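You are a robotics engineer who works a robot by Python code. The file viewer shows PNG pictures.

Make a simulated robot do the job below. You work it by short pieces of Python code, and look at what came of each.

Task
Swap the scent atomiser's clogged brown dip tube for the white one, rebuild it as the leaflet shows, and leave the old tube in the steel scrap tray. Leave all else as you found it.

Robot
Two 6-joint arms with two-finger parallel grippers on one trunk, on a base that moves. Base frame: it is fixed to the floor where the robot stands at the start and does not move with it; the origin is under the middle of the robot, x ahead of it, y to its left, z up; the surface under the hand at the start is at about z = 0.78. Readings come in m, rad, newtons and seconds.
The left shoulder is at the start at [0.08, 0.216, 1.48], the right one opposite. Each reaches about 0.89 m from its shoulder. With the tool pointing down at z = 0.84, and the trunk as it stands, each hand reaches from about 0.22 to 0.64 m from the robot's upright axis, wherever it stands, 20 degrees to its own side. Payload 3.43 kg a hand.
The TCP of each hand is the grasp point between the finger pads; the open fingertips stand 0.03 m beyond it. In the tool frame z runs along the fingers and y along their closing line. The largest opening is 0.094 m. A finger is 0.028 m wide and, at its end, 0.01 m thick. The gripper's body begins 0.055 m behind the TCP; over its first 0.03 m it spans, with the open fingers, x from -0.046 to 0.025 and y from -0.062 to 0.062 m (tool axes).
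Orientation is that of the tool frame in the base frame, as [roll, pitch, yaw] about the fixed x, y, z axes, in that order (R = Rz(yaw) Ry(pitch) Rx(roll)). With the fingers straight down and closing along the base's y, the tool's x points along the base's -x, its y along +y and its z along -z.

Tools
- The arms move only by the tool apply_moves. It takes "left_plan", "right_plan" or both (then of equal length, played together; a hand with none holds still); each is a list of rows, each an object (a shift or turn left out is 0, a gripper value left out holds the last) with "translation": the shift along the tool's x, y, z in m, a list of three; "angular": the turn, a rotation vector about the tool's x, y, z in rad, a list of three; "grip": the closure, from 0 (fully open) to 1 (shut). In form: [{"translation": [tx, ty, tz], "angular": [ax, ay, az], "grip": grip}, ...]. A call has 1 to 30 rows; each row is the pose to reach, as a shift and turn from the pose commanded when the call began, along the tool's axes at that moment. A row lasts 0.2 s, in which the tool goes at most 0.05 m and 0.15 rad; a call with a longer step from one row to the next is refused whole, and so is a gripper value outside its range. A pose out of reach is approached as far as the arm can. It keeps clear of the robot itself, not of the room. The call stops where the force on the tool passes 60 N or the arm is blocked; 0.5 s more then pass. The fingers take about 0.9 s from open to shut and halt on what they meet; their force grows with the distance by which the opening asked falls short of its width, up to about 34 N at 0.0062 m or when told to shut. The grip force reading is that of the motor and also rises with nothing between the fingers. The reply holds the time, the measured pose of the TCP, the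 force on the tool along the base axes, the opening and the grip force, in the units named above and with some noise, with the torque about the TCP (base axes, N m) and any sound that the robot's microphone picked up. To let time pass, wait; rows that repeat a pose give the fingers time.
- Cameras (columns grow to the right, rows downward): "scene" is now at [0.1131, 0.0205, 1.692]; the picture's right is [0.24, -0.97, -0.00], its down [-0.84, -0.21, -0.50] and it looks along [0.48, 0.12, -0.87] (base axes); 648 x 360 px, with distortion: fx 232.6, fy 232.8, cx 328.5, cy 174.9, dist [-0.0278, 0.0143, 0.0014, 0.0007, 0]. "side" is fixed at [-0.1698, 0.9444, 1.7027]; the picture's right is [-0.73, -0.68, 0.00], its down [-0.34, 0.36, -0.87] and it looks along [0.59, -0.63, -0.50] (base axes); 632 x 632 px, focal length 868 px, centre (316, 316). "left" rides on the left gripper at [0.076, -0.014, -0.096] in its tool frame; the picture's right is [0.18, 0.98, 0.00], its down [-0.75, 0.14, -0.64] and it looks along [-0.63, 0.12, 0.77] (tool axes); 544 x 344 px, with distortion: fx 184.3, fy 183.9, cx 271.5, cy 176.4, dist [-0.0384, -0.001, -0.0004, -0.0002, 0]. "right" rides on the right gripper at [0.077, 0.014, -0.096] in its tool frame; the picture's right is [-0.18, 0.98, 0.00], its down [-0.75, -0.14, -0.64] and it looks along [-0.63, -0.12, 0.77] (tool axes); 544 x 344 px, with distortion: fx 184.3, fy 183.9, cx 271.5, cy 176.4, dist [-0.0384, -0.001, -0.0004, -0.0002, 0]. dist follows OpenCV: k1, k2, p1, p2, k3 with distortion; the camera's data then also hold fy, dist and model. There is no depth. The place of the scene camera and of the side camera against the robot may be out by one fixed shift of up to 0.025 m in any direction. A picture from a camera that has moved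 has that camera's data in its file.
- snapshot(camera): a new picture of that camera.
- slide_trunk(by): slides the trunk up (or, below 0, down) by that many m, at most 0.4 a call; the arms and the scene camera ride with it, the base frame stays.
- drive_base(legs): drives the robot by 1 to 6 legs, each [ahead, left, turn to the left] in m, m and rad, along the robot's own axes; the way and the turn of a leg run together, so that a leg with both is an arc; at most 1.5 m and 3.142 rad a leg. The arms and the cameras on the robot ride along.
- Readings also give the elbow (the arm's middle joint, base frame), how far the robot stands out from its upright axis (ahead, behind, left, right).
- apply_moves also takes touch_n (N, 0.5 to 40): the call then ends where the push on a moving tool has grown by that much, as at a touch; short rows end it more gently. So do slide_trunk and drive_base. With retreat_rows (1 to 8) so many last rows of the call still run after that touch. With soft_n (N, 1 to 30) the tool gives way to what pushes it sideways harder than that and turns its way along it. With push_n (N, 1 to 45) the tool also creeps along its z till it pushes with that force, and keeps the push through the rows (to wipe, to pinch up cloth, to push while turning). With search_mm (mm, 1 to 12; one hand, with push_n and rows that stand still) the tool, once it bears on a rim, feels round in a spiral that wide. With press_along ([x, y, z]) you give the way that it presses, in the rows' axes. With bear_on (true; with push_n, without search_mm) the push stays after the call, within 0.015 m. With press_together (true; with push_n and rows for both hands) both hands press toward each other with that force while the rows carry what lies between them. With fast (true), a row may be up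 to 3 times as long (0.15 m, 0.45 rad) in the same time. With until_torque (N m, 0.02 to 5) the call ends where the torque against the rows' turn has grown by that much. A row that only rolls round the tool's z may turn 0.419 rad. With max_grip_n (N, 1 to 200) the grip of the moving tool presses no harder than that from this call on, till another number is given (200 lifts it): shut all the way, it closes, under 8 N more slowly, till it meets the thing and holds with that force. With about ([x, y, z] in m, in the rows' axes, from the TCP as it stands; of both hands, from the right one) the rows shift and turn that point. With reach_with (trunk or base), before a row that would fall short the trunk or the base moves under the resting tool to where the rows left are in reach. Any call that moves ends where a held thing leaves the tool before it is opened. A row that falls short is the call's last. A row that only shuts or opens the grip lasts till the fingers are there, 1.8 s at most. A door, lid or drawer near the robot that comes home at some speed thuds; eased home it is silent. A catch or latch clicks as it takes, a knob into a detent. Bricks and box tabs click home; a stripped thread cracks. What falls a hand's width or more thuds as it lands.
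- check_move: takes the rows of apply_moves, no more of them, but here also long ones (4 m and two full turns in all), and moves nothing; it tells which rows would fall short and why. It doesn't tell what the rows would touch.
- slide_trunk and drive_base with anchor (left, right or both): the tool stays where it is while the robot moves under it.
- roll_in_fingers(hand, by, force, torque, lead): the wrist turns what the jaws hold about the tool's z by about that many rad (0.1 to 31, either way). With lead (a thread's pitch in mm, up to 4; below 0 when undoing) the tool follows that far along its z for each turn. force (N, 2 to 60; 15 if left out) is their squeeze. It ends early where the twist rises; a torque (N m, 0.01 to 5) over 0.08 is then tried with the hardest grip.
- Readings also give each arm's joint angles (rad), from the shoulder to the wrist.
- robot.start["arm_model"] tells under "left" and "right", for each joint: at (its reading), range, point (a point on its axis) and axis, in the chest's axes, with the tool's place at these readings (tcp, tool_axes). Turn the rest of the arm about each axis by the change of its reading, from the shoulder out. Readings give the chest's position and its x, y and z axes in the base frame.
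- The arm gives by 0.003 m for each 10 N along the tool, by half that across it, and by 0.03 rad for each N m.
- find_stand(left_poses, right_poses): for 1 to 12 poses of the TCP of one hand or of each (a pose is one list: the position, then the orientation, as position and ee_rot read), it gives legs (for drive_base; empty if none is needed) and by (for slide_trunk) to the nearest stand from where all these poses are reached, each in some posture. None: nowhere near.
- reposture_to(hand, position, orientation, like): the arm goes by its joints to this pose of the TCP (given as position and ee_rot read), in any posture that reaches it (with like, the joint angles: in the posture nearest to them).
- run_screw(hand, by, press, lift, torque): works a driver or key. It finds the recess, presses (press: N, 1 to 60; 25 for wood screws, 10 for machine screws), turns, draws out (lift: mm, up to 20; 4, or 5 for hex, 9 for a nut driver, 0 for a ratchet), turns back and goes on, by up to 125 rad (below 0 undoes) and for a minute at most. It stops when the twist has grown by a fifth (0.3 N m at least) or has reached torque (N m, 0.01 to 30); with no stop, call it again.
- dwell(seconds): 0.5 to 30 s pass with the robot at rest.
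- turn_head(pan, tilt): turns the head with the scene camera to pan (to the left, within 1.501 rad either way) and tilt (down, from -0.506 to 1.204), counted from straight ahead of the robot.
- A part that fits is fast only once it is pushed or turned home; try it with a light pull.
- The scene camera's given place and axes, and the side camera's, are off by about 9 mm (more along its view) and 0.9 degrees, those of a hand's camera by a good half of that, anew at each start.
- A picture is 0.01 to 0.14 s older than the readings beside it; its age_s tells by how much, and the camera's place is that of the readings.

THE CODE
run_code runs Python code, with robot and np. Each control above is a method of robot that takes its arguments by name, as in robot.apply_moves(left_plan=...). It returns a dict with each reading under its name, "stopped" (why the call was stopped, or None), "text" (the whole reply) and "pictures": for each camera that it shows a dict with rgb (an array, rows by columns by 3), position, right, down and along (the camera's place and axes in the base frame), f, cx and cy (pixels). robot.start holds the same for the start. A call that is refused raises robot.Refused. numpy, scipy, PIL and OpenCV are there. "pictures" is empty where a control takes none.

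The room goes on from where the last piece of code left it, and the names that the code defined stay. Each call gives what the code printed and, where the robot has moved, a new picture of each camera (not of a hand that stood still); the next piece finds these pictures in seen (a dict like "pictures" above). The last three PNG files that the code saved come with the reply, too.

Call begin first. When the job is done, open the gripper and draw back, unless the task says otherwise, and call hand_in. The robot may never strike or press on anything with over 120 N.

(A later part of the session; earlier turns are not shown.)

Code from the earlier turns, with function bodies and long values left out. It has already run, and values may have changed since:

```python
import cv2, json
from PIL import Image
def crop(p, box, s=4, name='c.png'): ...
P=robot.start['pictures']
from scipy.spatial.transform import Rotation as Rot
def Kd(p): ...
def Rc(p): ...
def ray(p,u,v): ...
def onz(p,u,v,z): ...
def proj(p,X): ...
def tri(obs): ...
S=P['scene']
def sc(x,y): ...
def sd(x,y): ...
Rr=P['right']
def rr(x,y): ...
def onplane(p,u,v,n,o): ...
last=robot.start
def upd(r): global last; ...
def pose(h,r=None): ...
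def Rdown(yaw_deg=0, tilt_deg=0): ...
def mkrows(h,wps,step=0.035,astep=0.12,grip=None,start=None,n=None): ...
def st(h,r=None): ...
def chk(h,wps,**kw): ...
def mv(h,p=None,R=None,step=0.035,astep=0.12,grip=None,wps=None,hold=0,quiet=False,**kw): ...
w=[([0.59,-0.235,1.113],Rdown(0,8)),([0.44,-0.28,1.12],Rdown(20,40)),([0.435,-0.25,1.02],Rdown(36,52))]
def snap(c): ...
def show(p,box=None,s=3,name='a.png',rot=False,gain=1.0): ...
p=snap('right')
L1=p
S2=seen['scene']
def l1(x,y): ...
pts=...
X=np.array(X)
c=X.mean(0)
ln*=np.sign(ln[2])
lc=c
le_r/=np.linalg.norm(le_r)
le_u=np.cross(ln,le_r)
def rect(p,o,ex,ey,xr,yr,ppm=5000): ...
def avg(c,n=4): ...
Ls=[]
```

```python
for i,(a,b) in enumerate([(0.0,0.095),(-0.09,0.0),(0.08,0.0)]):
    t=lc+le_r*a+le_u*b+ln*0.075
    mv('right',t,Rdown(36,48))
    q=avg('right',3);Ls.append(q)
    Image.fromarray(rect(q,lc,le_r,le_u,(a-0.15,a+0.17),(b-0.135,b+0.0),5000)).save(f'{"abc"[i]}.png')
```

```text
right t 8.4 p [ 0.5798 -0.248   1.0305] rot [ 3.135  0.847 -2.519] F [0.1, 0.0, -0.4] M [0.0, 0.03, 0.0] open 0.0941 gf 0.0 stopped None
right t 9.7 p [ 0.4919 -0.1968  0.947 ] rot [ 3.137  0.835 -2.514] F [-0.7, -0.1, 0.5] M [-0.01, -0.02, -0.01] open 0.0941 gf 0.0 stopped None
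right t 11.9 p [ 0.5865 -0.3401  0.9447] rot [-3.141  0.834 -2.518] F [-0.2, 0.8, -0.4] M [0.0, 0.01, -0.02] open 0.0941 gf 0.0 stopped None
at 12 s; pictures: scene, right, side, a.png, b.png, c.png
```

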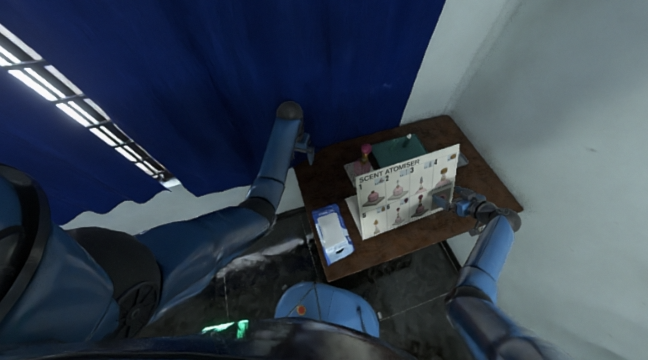

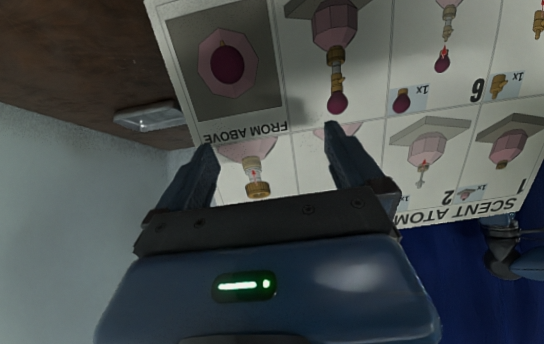

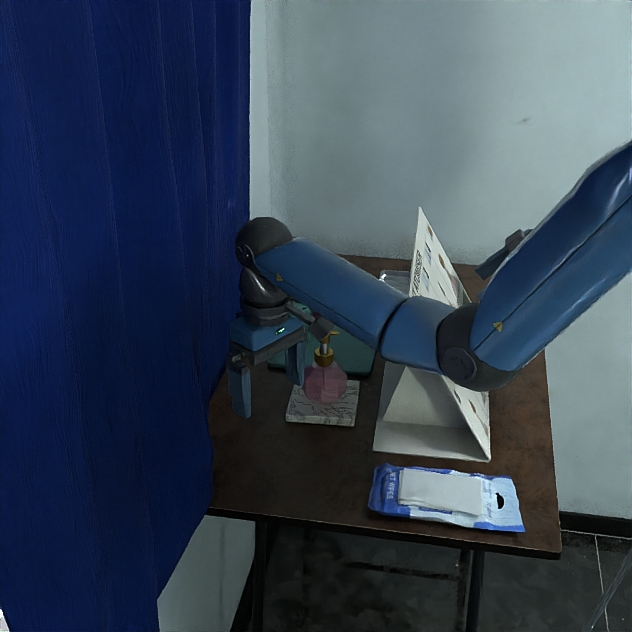

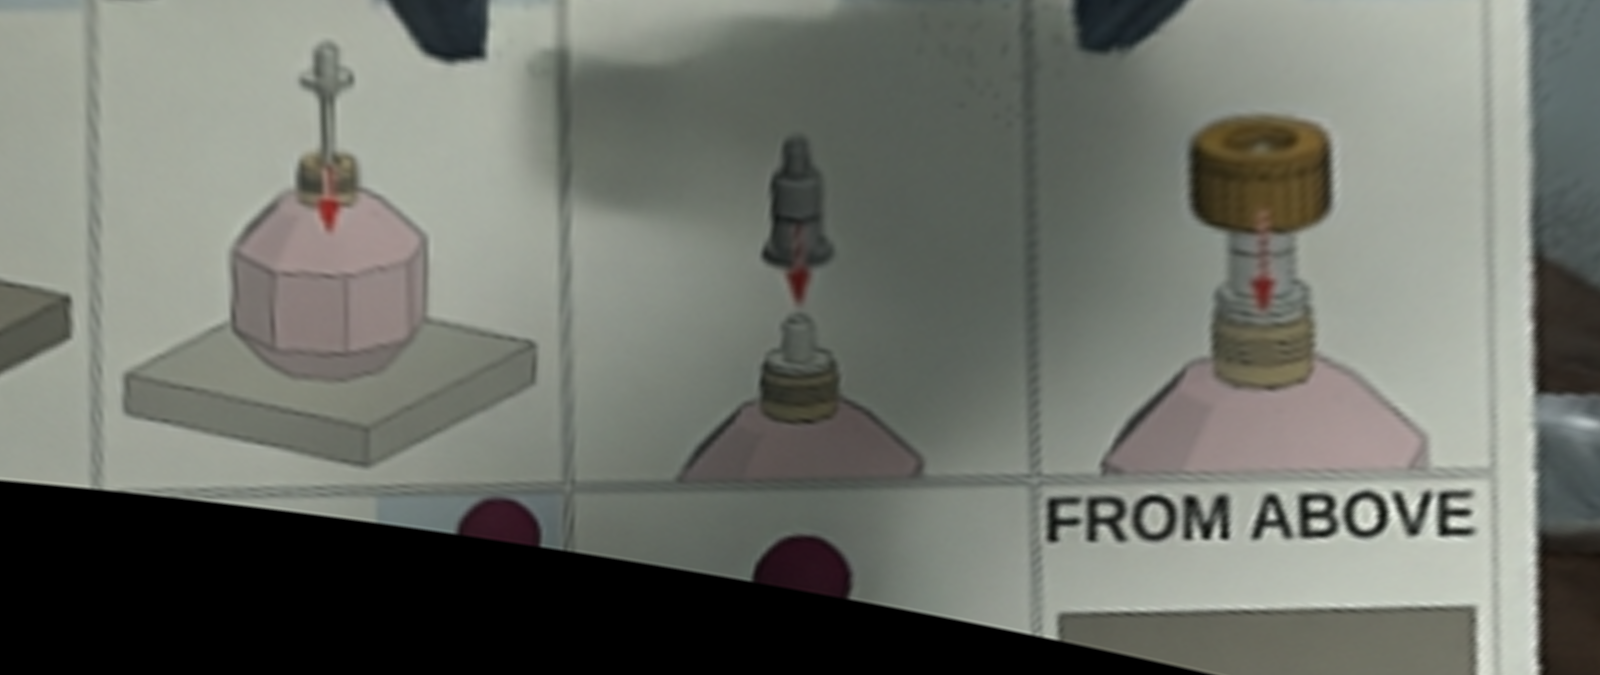

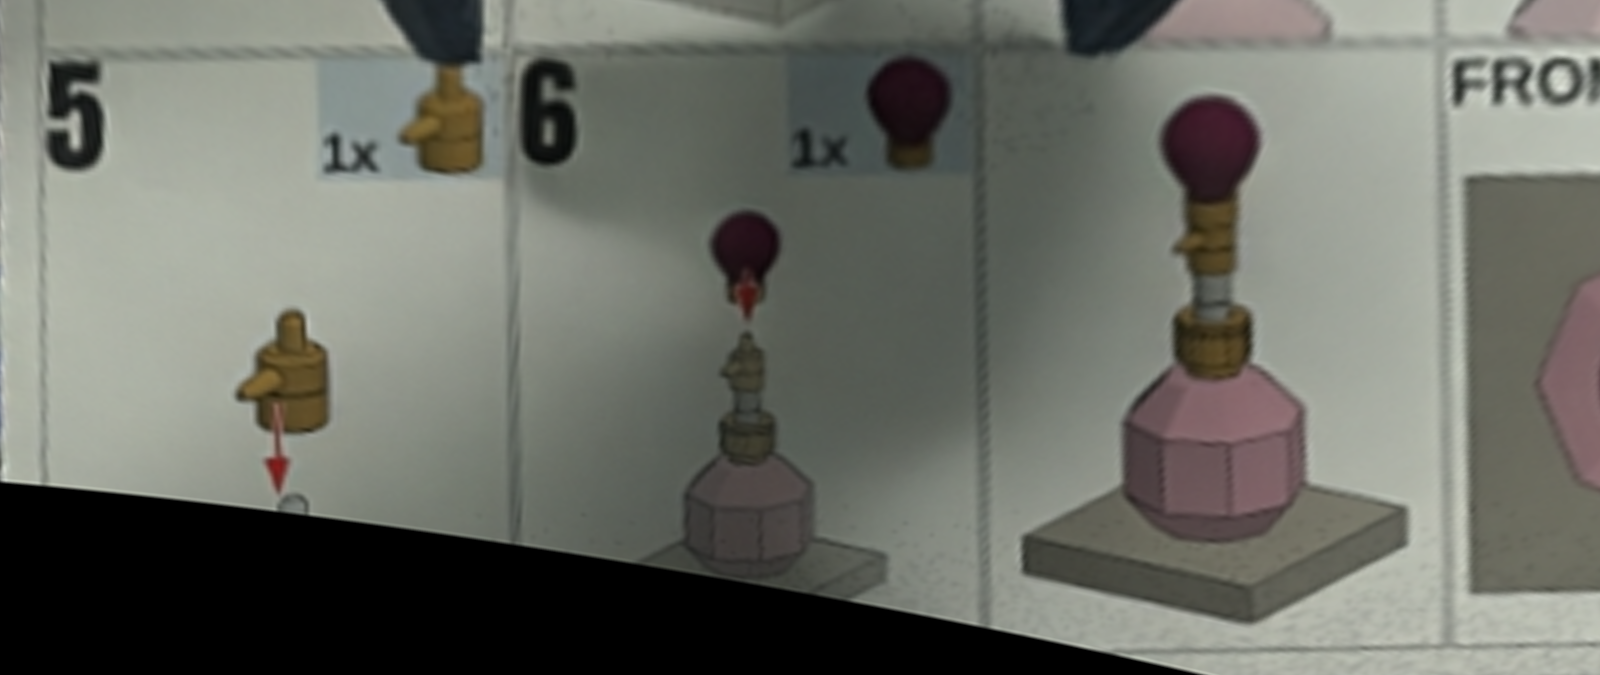

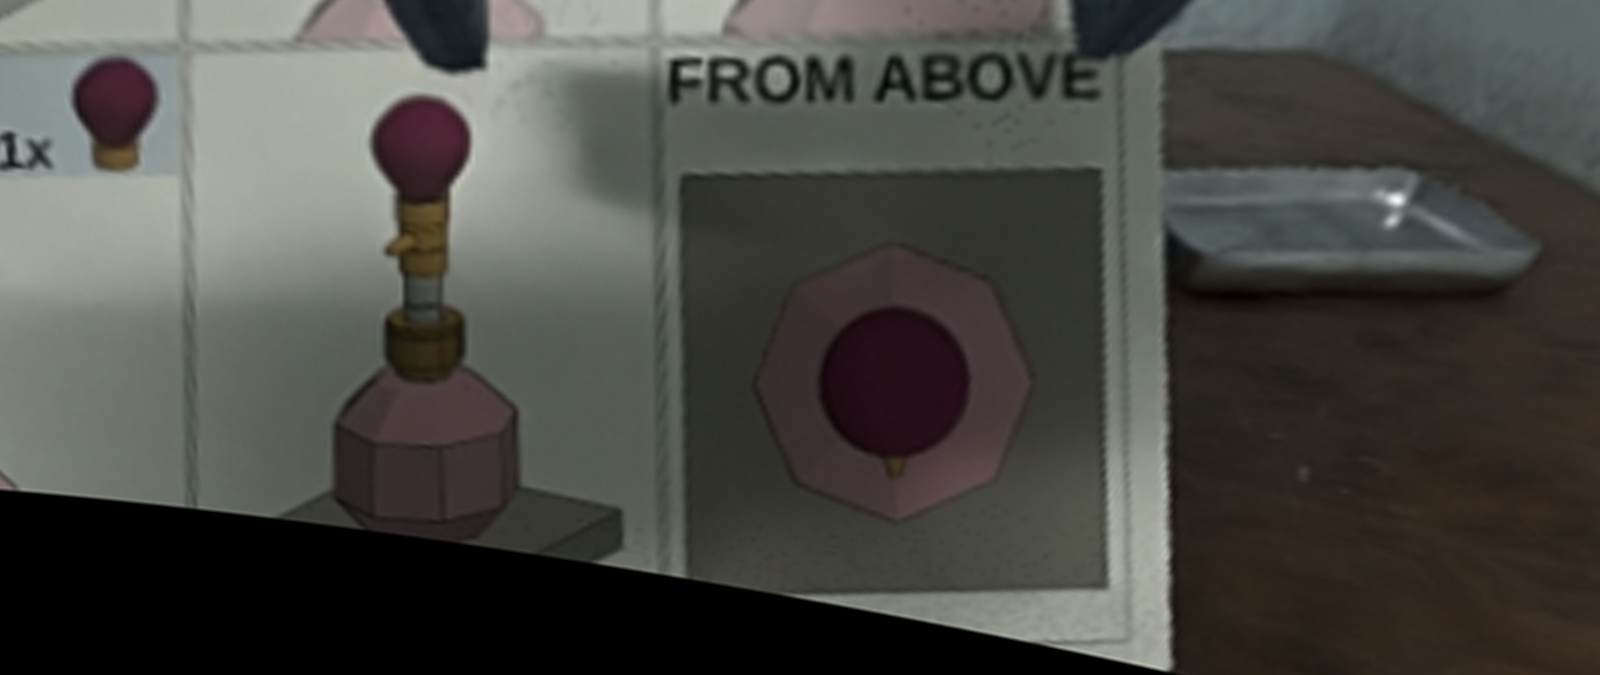

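```python
mv('right',wps=[([0.48,-0.38,1.03],Rdown(25,45)),([0.40,-0.33,1.12],Rdown(0,40))])
w=[([0.56,0.22,1.03],Rdown(-15,15)),([0.60,0.17,1.06],Rdown(-50,45))]
chk('left',w)
```

```text
right t 14.1 p [ 0.4014 -0.3306  1.1229] rot [-3.14   0.703  3.138] F [0.9, 0.5, 0.3] M [0.03, 0.04, -0.02] open 0.0941 gf 0.0 stopped None
every row is in reach
at 14 s; pictures: scene, right, side
```

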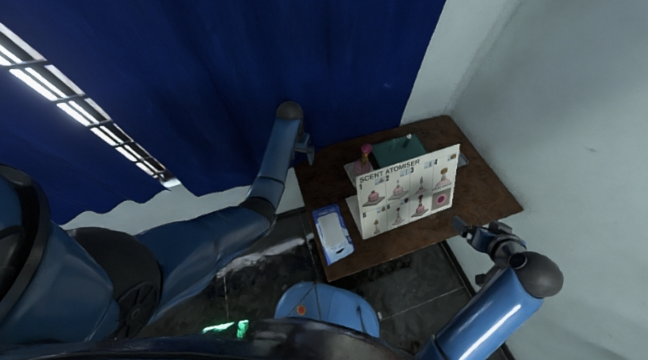

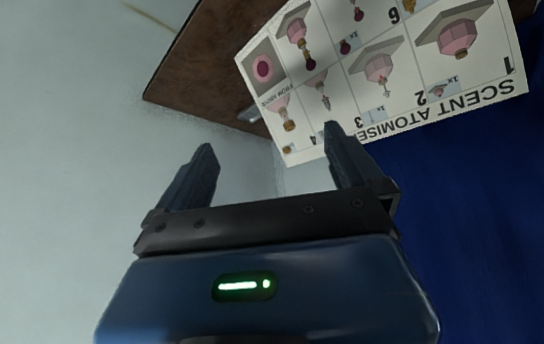

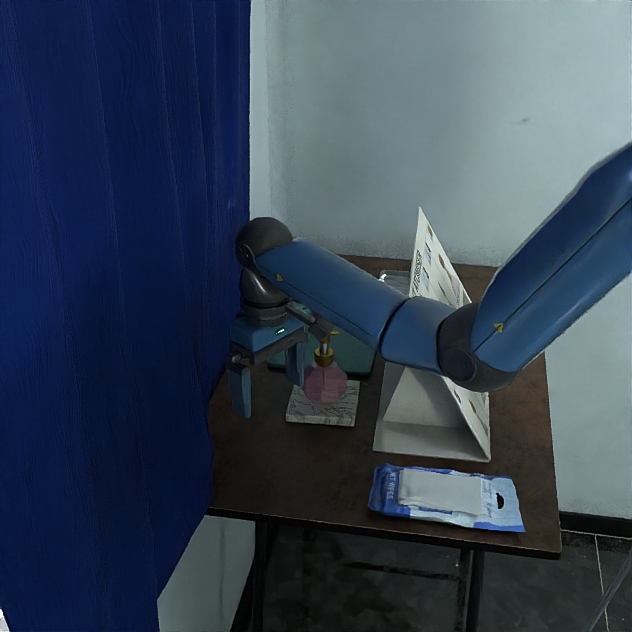

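```python
mv('left',wps=w)
A1=avg('left',3)
show(A1,(100,0,440,200),4.5,'a.png',True,1.4)
mv('left',[0.635,0.10,1.0],Rdown(-60,52))
A2=avg('left',3)
show(A2,(100,0,440,200),4.5,'b.png',True,1.4)
```

```text
left t 16.7 p [0.6    0.1686 1.0596] rot [3.134 0.784 2.261] F [0.1, 0.7, 0.2] M [0.02, -0.02, -0.01] open 0.0939 gf 0.0 stopped None
left t 17.7 p [0.6335 0.1004 0.9999] rot [-3.133  0.91   2.109] F [0.5, 0.5, 0.1] M [-0.03, -0.01, -0.01] open 0.0939 gf 0.1 stopped None
at 18 s; pictures: scene, left, side, a.png, b.png
```

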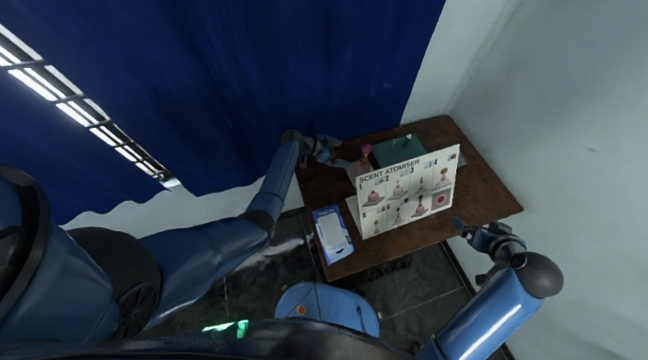

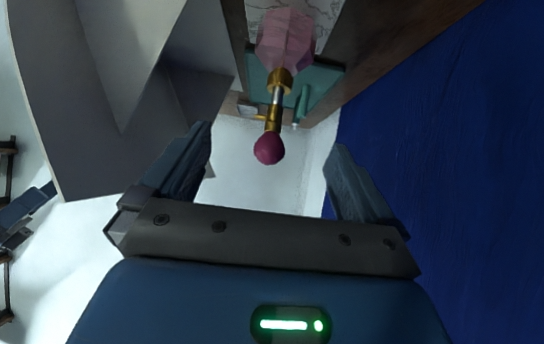

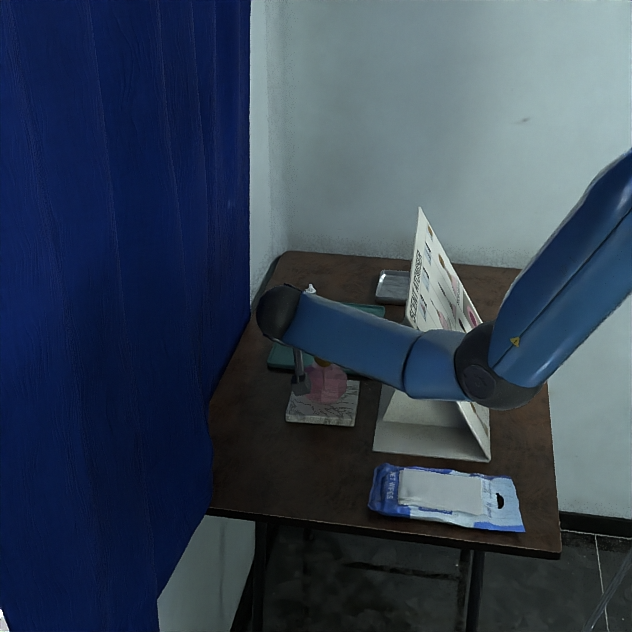

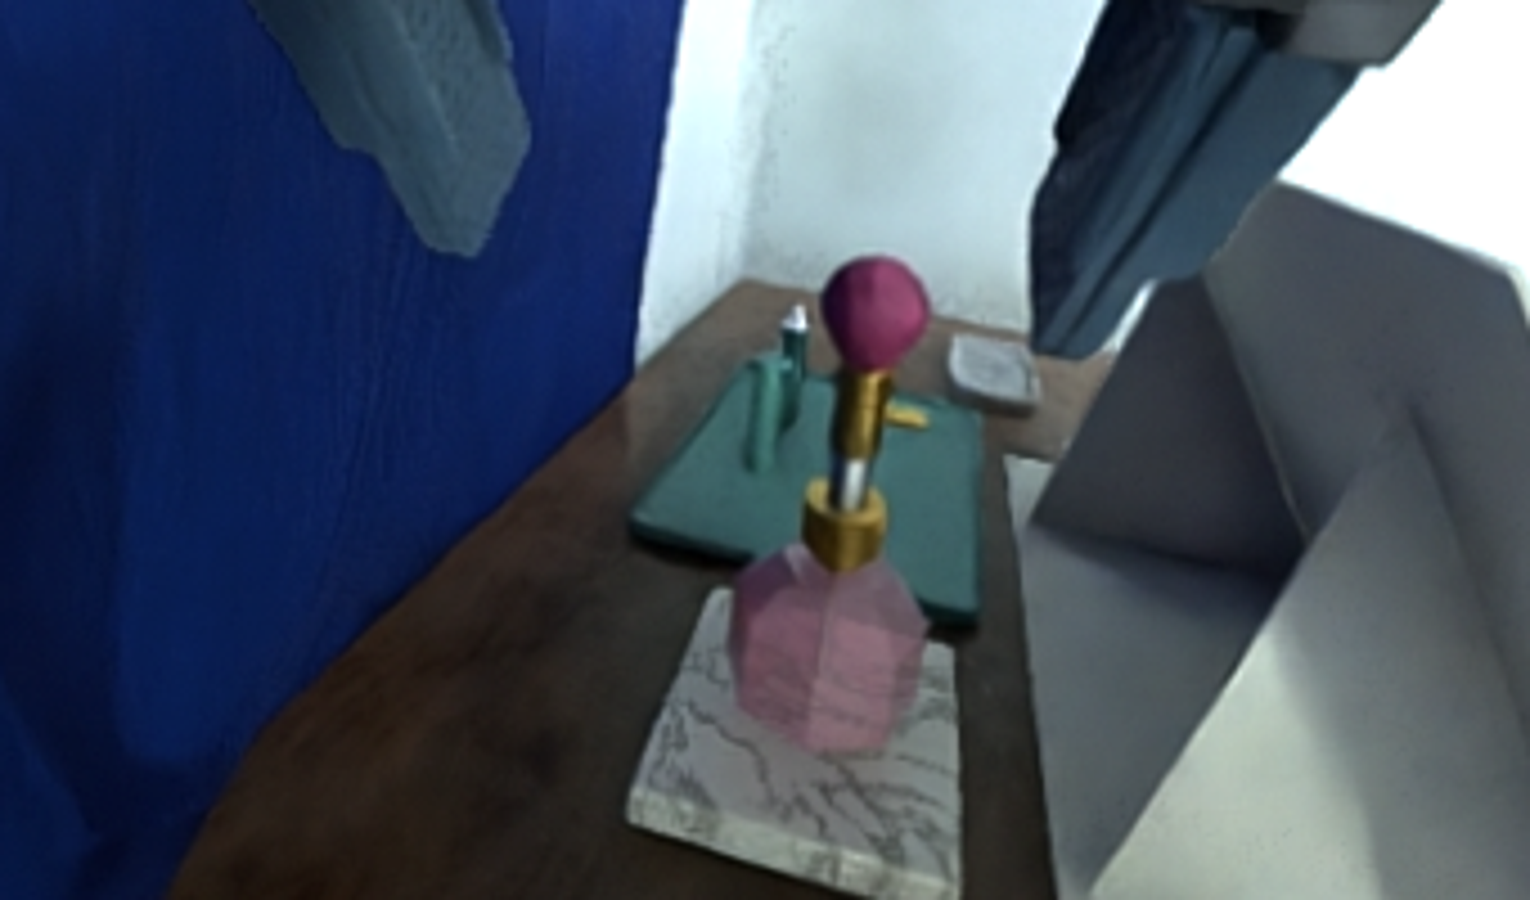

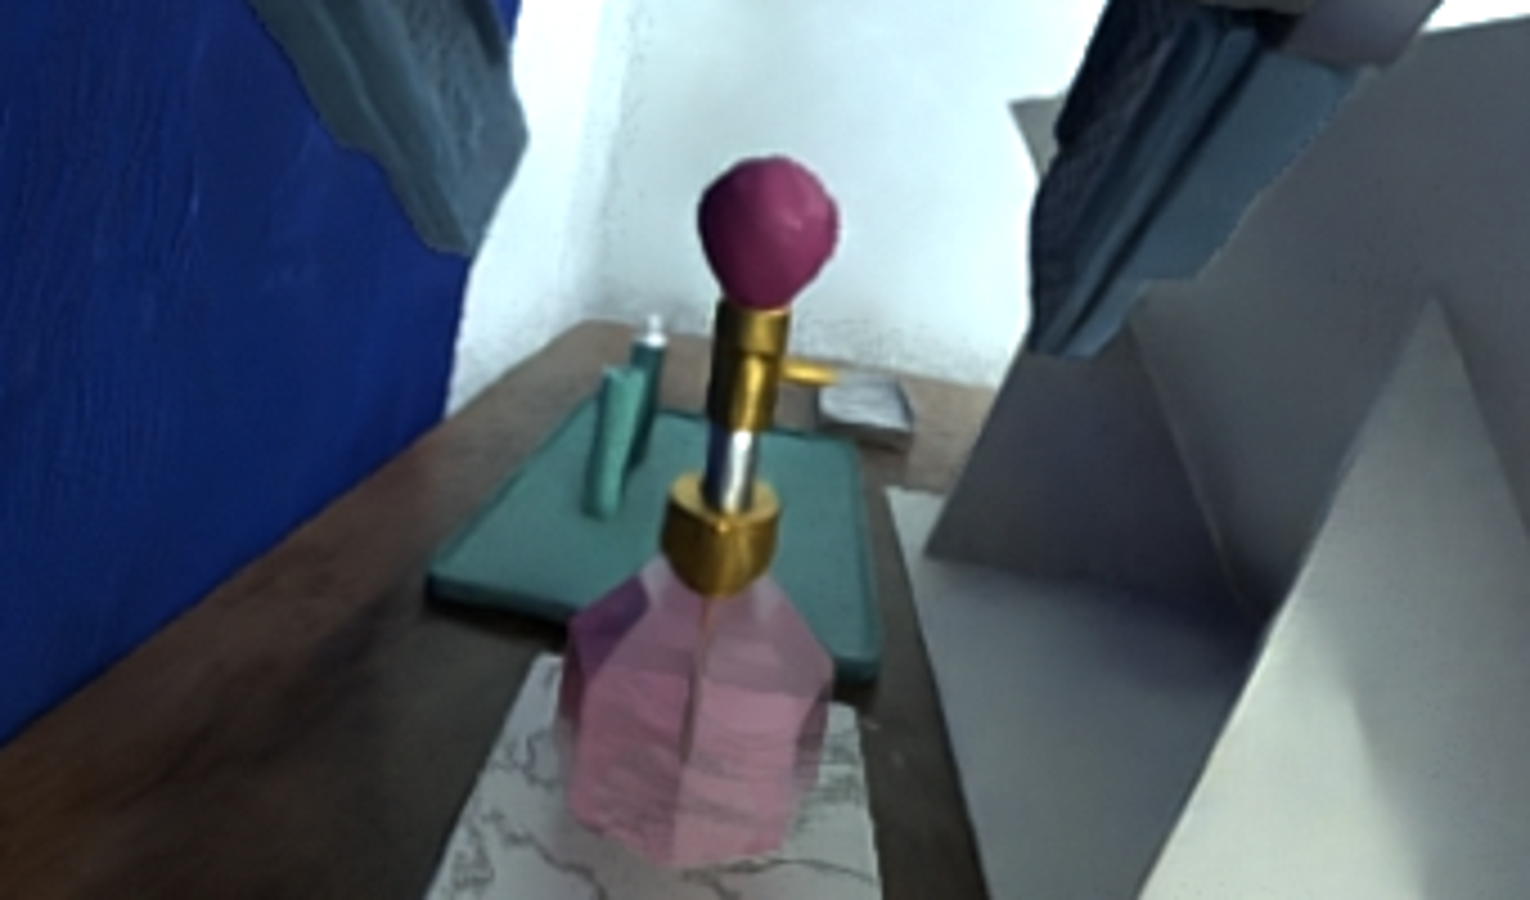

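```python
def a_(x,y): return (440-x/4.5-0.5,200-y/4.5-0.5)
def s2(x,y): return (335+x/8-0.5,125+y/8-0.5)
D2=seen['side']
Ut=np.array([0.541,-0.841,0]);Vt=np.array([0.841,0.541,0]);O=np.array([0.197,0.036,0])
def T(X): X=np.array(X); return np.array([(X-O)@Ut,(X-O)@Vt,X[2]])
def B(u,v,z): return O+u*Ut+v*Vt+np.array([0,0,z])
pts={'bulb':[(A1,*a_(876,308)),(A2,*a_(768,222)),(P['left'],25,215),(Rr,*rr(873,448))],
'collar':[(A1,*a_(845,525)),(A2,*a_(721,535)),(P['left'],85,166)],
'white':[(A1,*a_(797,318)),(A2,*a_(653,330)),(S2,*s2(593,90)),(D2,310,288)],
'sleeve':[(A1,*a_(770,360)),(A2,*a_(622,375)),(S2,*s2(478,122))],
'matFL':[(A1,*a_(632,512)),(A2,*a_(430,575)),(D2,266,362)],
'matNL':[(A1,*a_(978,612)),(A2,*a_(880,660)),(D2,371,371)],
'marble':[(A1,*a_(628,793)),(D2,286,413)],
'tabFR':[(A1,*a_(747,280)),(A2,*a_(585,320)),(D2,287,251),(S2,447,115)],
'leafTR':[(A2,*a_(1010,100)),(D2,419,207),(S2,*s2(995,150))],
'trayFR':[(A1,*a_(950,338)),(D2,381,270)],
}
for k,o in pts.items():
    x,e=tri(o); print(k,x,T(x),np.round(e,4))
print('leafTL',T(onplane(S2,*s2(168,412),ln,lc)),T(onplane(S2,*s2(995,150),ln,lc)))
for q in [(170,895),(250,740),(630,385),(0,745)]: print(T(onz(A1 if q[0] else A2,*a_(*q),0.785)))
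r=upd(robot.turn_head(pan=1.0,tilt=1.1)); H1=snap('scene'); show(H1,None,2,'a.png',False,1.6)
r=upd(robot.turn_head(pan=0.0,tilt=1.2)); H2=snap('scene'); show(H2,None,2,'b.png',False,1.6)
r=upd(robot.turn_head(pan=1.5,tilt=0.8)); H3=snap('scene'); show(H3,None,2,'c.png',False,1.6)
```

```text
bulb [ 0.7021 -0.0043  0.9666] [0.3072 0.403  0.9666] [0.0015 0.0028 0.0013 0.0035]
collar [ 0.7005 -0.0006  0.8777] [0.3032 0.4037 0.8777] [0.0011 0.0005 0.0008]
white [ 0.8942 -0.1755  0.8675] [0.5551 0.4719 0.8675] [0.002  0.0014 0.0093 0.0079]
sleeve [ 0.8538 -0.1124  0.861 ] [0.4801 0.4721 0.861 ] [0.0046 0.0012 0.0054]
matFL [ 0.895  -0.0445  0.7608] [0.4453 0.5435 0.7608] [0.0015 0.0007 0.0011]
matNL [ 0.708  -0.1442  0.7735] [0.428  0.3323 0.7735] [0.0018 0.0006 0.0012]
marble [0.7106 0.085  0.7971] [0.2367 0.4585 0.7971] [0.0009 0.0009]
tabFR [ 1.179  -0.3942  0.7774] [0.8931 0.5932 0.7774] [0.0014 0.0047 0.0097 0.0104]
leafTR [ 0.749  -0.3237  1.0394] [0.6011 0.2696 1.0394] [0.0049 0.0079 0.0089]
trayFR [ 0.9641 -0.4887  0.7736] [0.8563 0.3612 0.7736] [0.0026 0.0026]
leafTL [0.178  0.2561 1.039 ] [0.5926 0.2624 1.0379]
[0.1582 0.5787 0.785 ]
[0.2121 0.6011 0.785 ]
[0.5622 0.5964 0.785 ]
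[0.2763 0.6005 0.785 ]
at 23 s; pictures: scene, side, a.png, b.png, c.png
```

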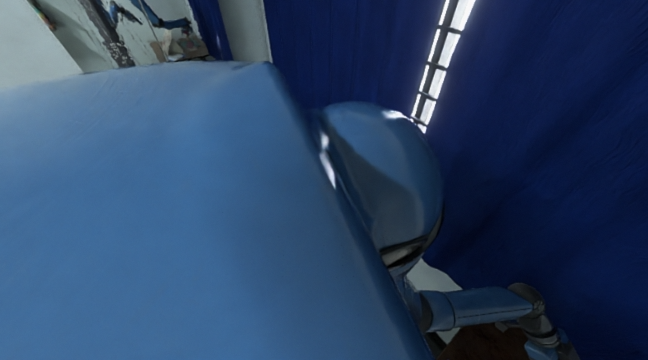

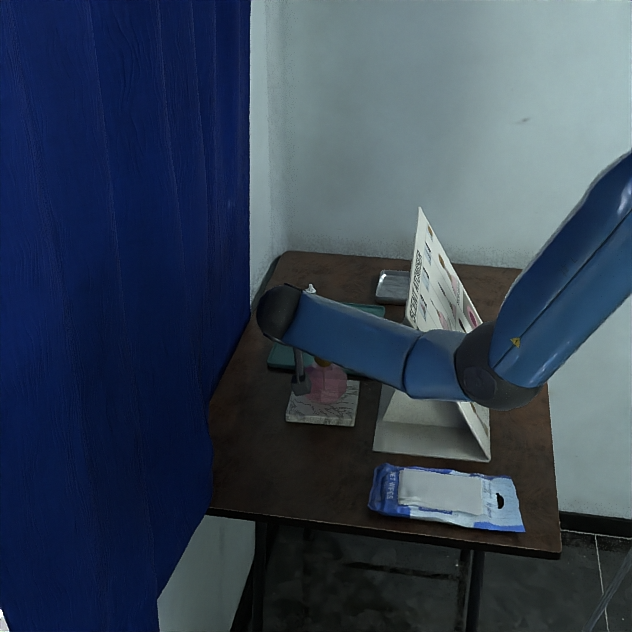

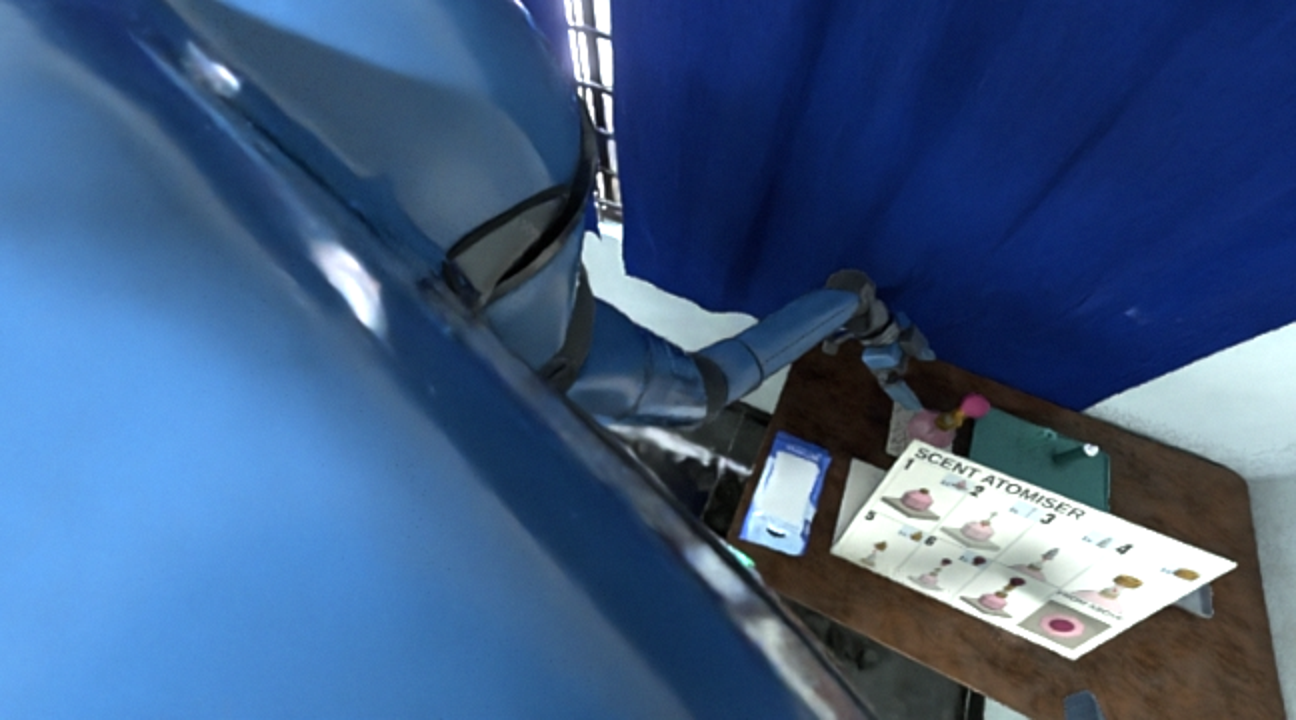

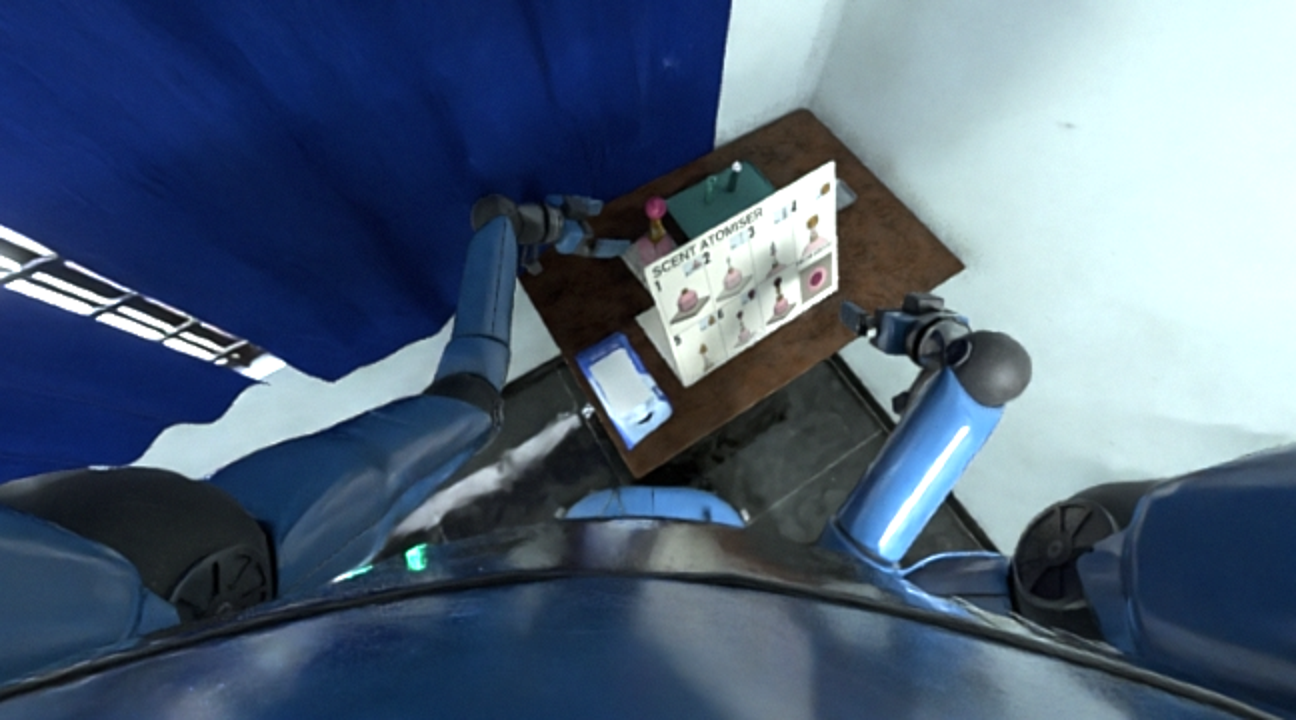

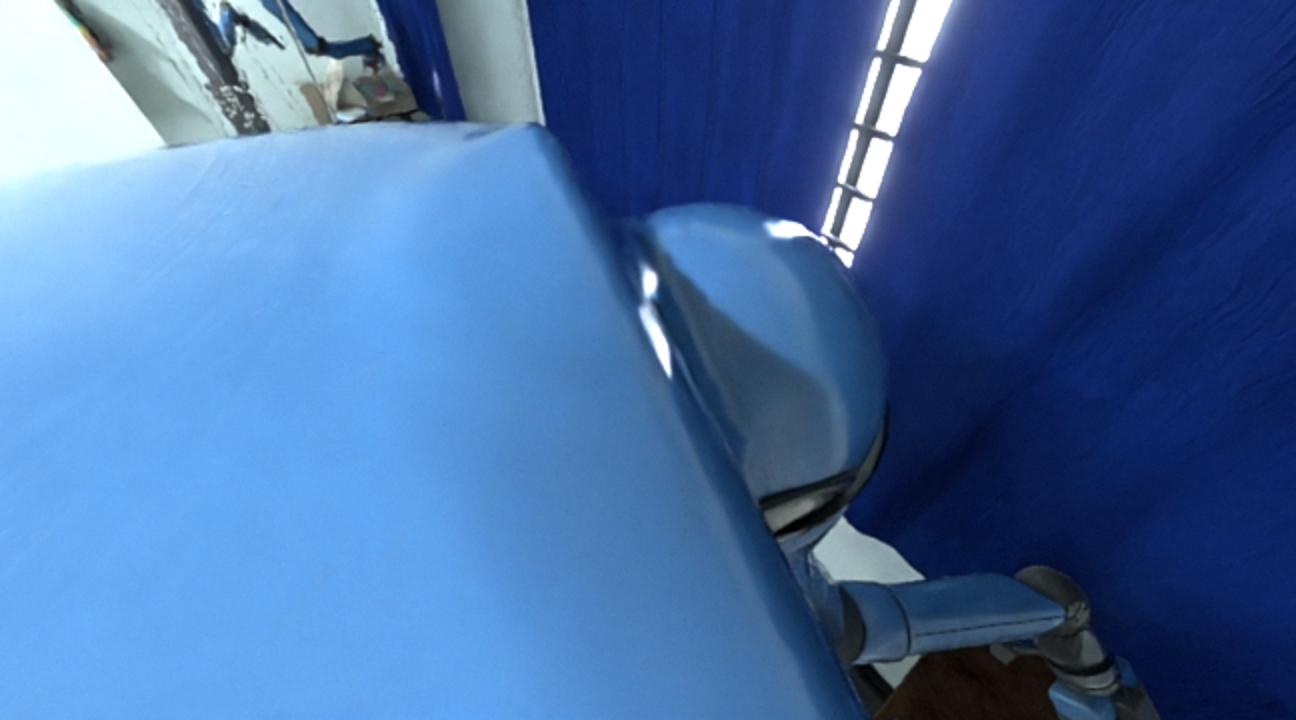

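```python
r=upd(robot.turn_head(pan=0.0,tilt=1.0)); H4=avg('scene',4); 
def gam(p,g=0.55):
    q=dict(p); q['rgb']=(255*(p['rgb']/255.)**g).astype(np.uint8); return q
show(gam(H4),(200,120,520,360),4,'a.png')
D3=avg('side',4); show(gam(D3),(150,450,632,632),3,'b.png')
w=[([0.36,-0.36,1.02],Rdown(20,40)),([0.30,-0.36,0.86],Rdown(50,40))]
chk('right',w)
```

```text
right hand would fall short: row 1, 2, 3, 4, 5, 6, 7, 8, 9 (row 1: the arm would meet the robot's body; short by 0.026 m and 0.087 rad; another posture of the arm reaches the last pose; with reach_with the robot looks for a place from which the rows are in reach)
at 25 s; pictures: scene, side, a.png, b.png
```

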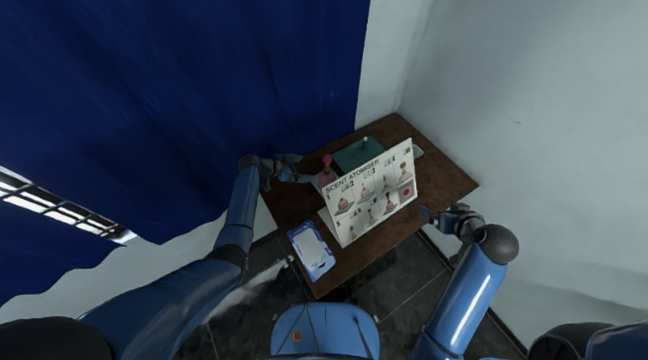

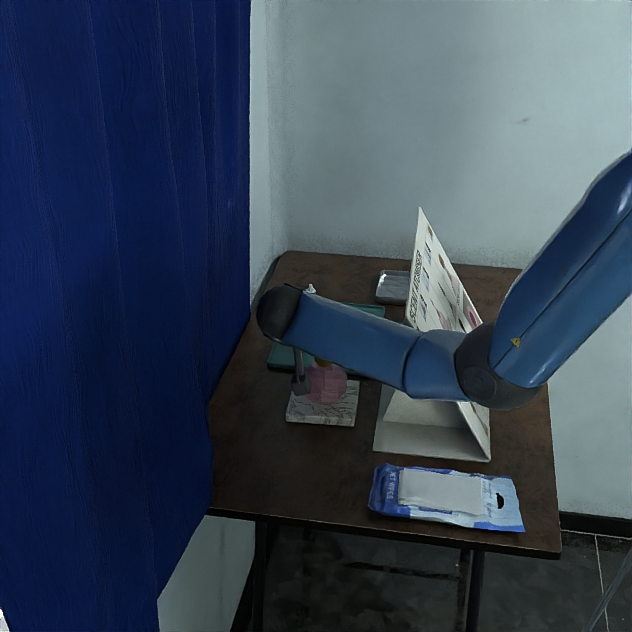

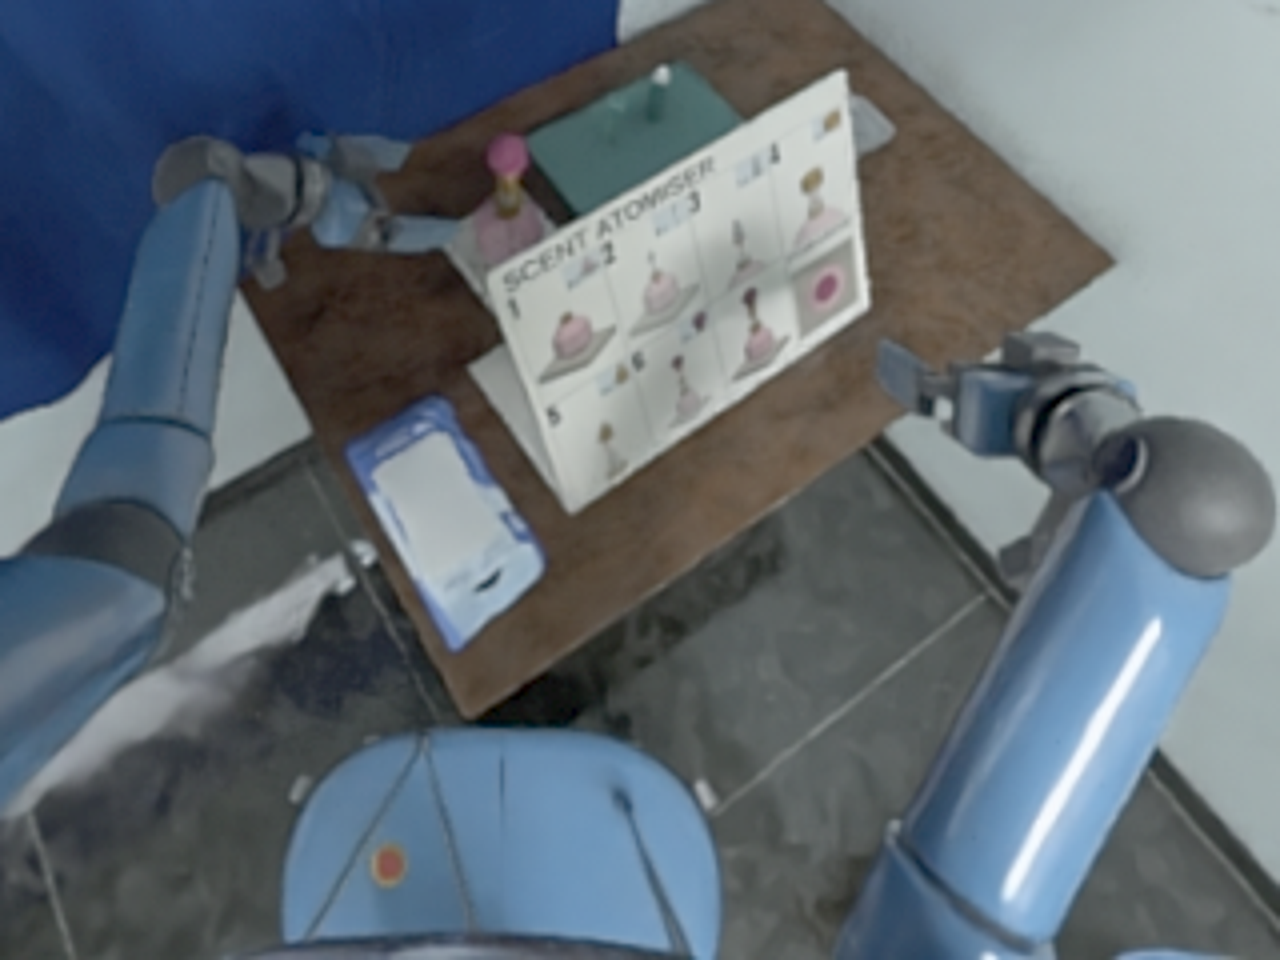

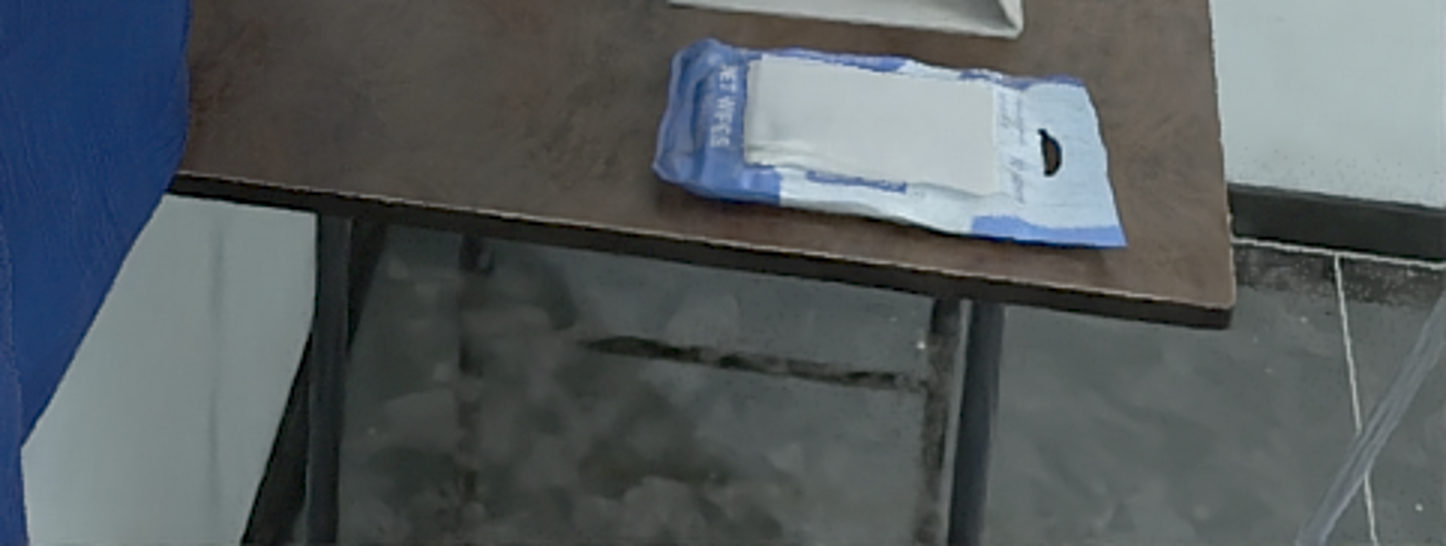

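```python
from scipy.optimize import least_squares
AM=robot.start['arm_model']
def fk(h,q,chest=None):
    m=AM[h]; R=np.eye(3); t=np.zeros(3); pts=[]
    for i in range(7):
        a=np.array(m['axis'][i]); p=np.array(m['point'][i]); pts.append(R@p+t)
        if np.linalg.norm(a)<.5: continue
        Ri=Rot.from_rotvec(a/np.linalg.norm(a)*(q[i]-m['at'][i])).as_matrix()
        t=t+R@(p-Ri@p); R=R@Ri
    tcp=R@np.array(m['tcp'])+t; Rt=R@np.array(m['tool_axes']).T
    cp,cR=chest or (np.array(last['chest position']),np.array(last['chest axes']).T)
    return cR@tcp+cp,cR@Rt,np.array(pts)@cR.T+cp
def ik(h,p,R,q0=None,chest=None):
    m=AM[h]; q0=np.array(q0 if q0 is not None else last[h+'_joint angles']); idx=[0,1,3,4,5,6]
    lo=np.array(m['range'])[idx,0];hi=np.array(m['range'])[idx,1]
    def f(x):
        q=np.zeros(7);q[idx]=x; a,b,_=fk(h,q,chest)
        return np.r_[a-p,0.2*Rot.from_matrix(R.T@b).as_rotvec()]
    s=least_squares(f,np.clip(q0[idx],lo+1e-3,hi-1e-3),bounds=(lo,hi)); q=np.zeros(7);q[idx]=s.x
    return q,np.linalg.norm(s.fun)
for h in ['left','right']:
    a,b,pts=fk(h,last[h+'_joint angles']); print(a,last[h+'_position'],pts[3],last[h+'_elbow'],last[h+'_joint angles'])
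def h4(x,y): return (200+x/4,120+y/4)
for q in [(500,728),(283,900),(720,900),(640,745),(705,795)]: print(onz(H4,*h4(*q),0.3),onz(H4,*h4(*q),0.2))
print('wall',T(onz(H4,*h4(870,450),0)),T(onz(H4,*h4(1150,780),0)),T(onz(H4,*h4(300,460),0)))
for q in [(985,305),(965,540),(335,220),(320,540),(945,300),(470,240)]:
    print(q,[T(onz(D3,150+q[0]/3,450+q[1]/3,z)).round(2) for z in (0.7,0.6,0.5,0.0)])
w=[([0.36,-0.42,1.08],Rdown(0,40)),([0.25,-0.50,0.92],Rdown(20,40)),([0.22,-0.48,0.88],Rdown(35,42))]
chk('right',w)
```

```text
[0.634  0.0997 1.001 ] [0.6329, 0.0982, 0.9998] [0.2376 0.2235 1.1796] [0.2365, 0.2261, 1.1776] [0.051, 0.346, 0.0, 1.175, 0.867, -1.168, -1.299]
[ 0.4009 -0.3317  1.1227] [0.4001, -0.3309, 1.1218] [ 0.019  -0.1783  1.1508] [0.0201, -0.1788, 1.149] [0.55, -0.3, 0.0, 2.4, 0.344, -1.48, -0.469]
[0.2212 0.0195 0.3   ] [0.2283 0.0208 0.2   ]
[0.0304 0.2886 0.3   ] [0.0241 0.3088 0.2   ]
[ 0.0318 -0.2564  0.3   ] [ 0.0256 -0.2744  0.2   ]
[ 0.2013 -0.1686  0.3   ] [ 0.2069 -0.1804  0.2   ]
[ 0.1438 -0.2497  0.3   ] [ 0.1454 -0.2672  0.2   ]
wall [0.8785 0.0456 0.    ] [ 0.8707 -0.5943  0.    ] [-0.0452  0.615  -0.    ]
(985, 305) [array([0.06, 0.11, 0.7 ]), array([0.17, 0.11, 0.6 ]), array([0.27, 0.1 , 0.5 ]), array([0.78, 0.06, 0.  ])]
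(965, 540) [array([-0.09,  0.12,  0.7 ]), array([-0.01,  0.11,  0.6 ]), array([0.08, 0.11, 0.5 ]), array([0.52, 0.07, 0.  ])]
(335, 220) [array([0.06, 0.46, 0.7 ]), array([0.16, 0.49, 0.6 ]), array([0.27, 0.52, 0.5 ]), array([0.78, 0.66, 0.  ])]
(320, 540) [array([-0.15,  0.42,  0.7 ]), array([-0.07,  0.44,  0.6 ]), array([0.02, 0.47, 0.5 ]), array([0.42, 0.58, 0.  ])]
(945, 300) [array([0.06, 0.13, 0.7 ]), array([0.16, 0.13, 0.6 ]), array([0.27, 0.12, 0.5 ]), array([0.78, 0.1 , 0.  ])]
(470, 240) [array([0.06, 0.39, 0.7 ]), array([0.16, 0.41, 0.6 ]), array([0.26, 0.43, 0.5 ]), array([ 0.78,  0.53, -0.  ])]
right hand would fall short: row 1, 2, 3, 4, 5, 6, 7, 8, 9, 10, 11, 12, 13 (row 1: the arm would meet the robot's body; short by 0.023 m and 0.0 rad; another posture of the arm reaches the last pose; with reach_with the robot looks for a place from which the rows are in reach)
at 25 s; pictures: scene, side
```

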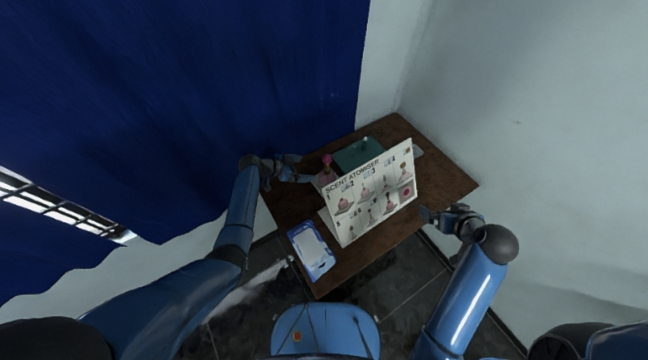

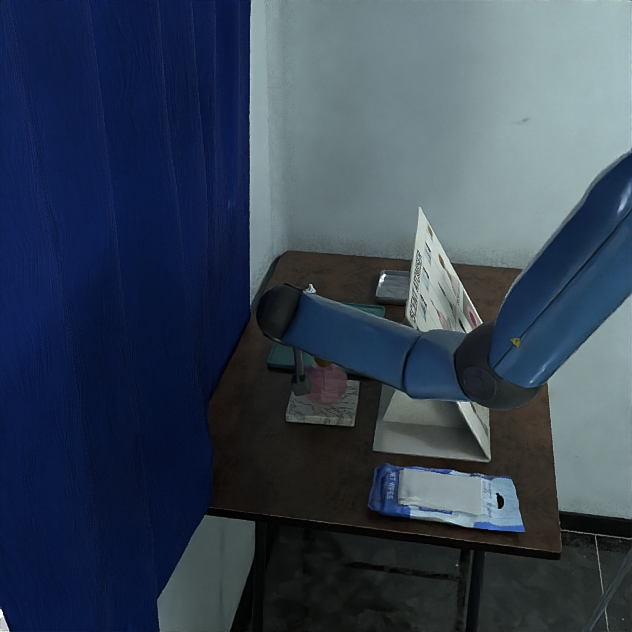

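```python
w=[([0.42,-0.34,1.08],Rdown(0,25)),([0.34,-0.42,0.95],Rdown(15,12)),([0.26,-0.46,0.84],Rdown(45,18))]
r=chk('right',w)
if 'every row' in r['text']:
    mv('right',wps=w); U1=avg('right',4); show(gam(U1),(0,0,544,260),2.8,'a.png',True)
```

```text
every row is in reach
right t 28.0 p [ 0.2605 -0.4594  0.8412] rot [-3.136  0.313 -2.354] F [-0.8, -0.1, 0.0] M [0.01, -0.03, -0.01] open 0.0941 gf 0.1 stopped None
at 28 s; pictures: scene, right, side, a.png
```

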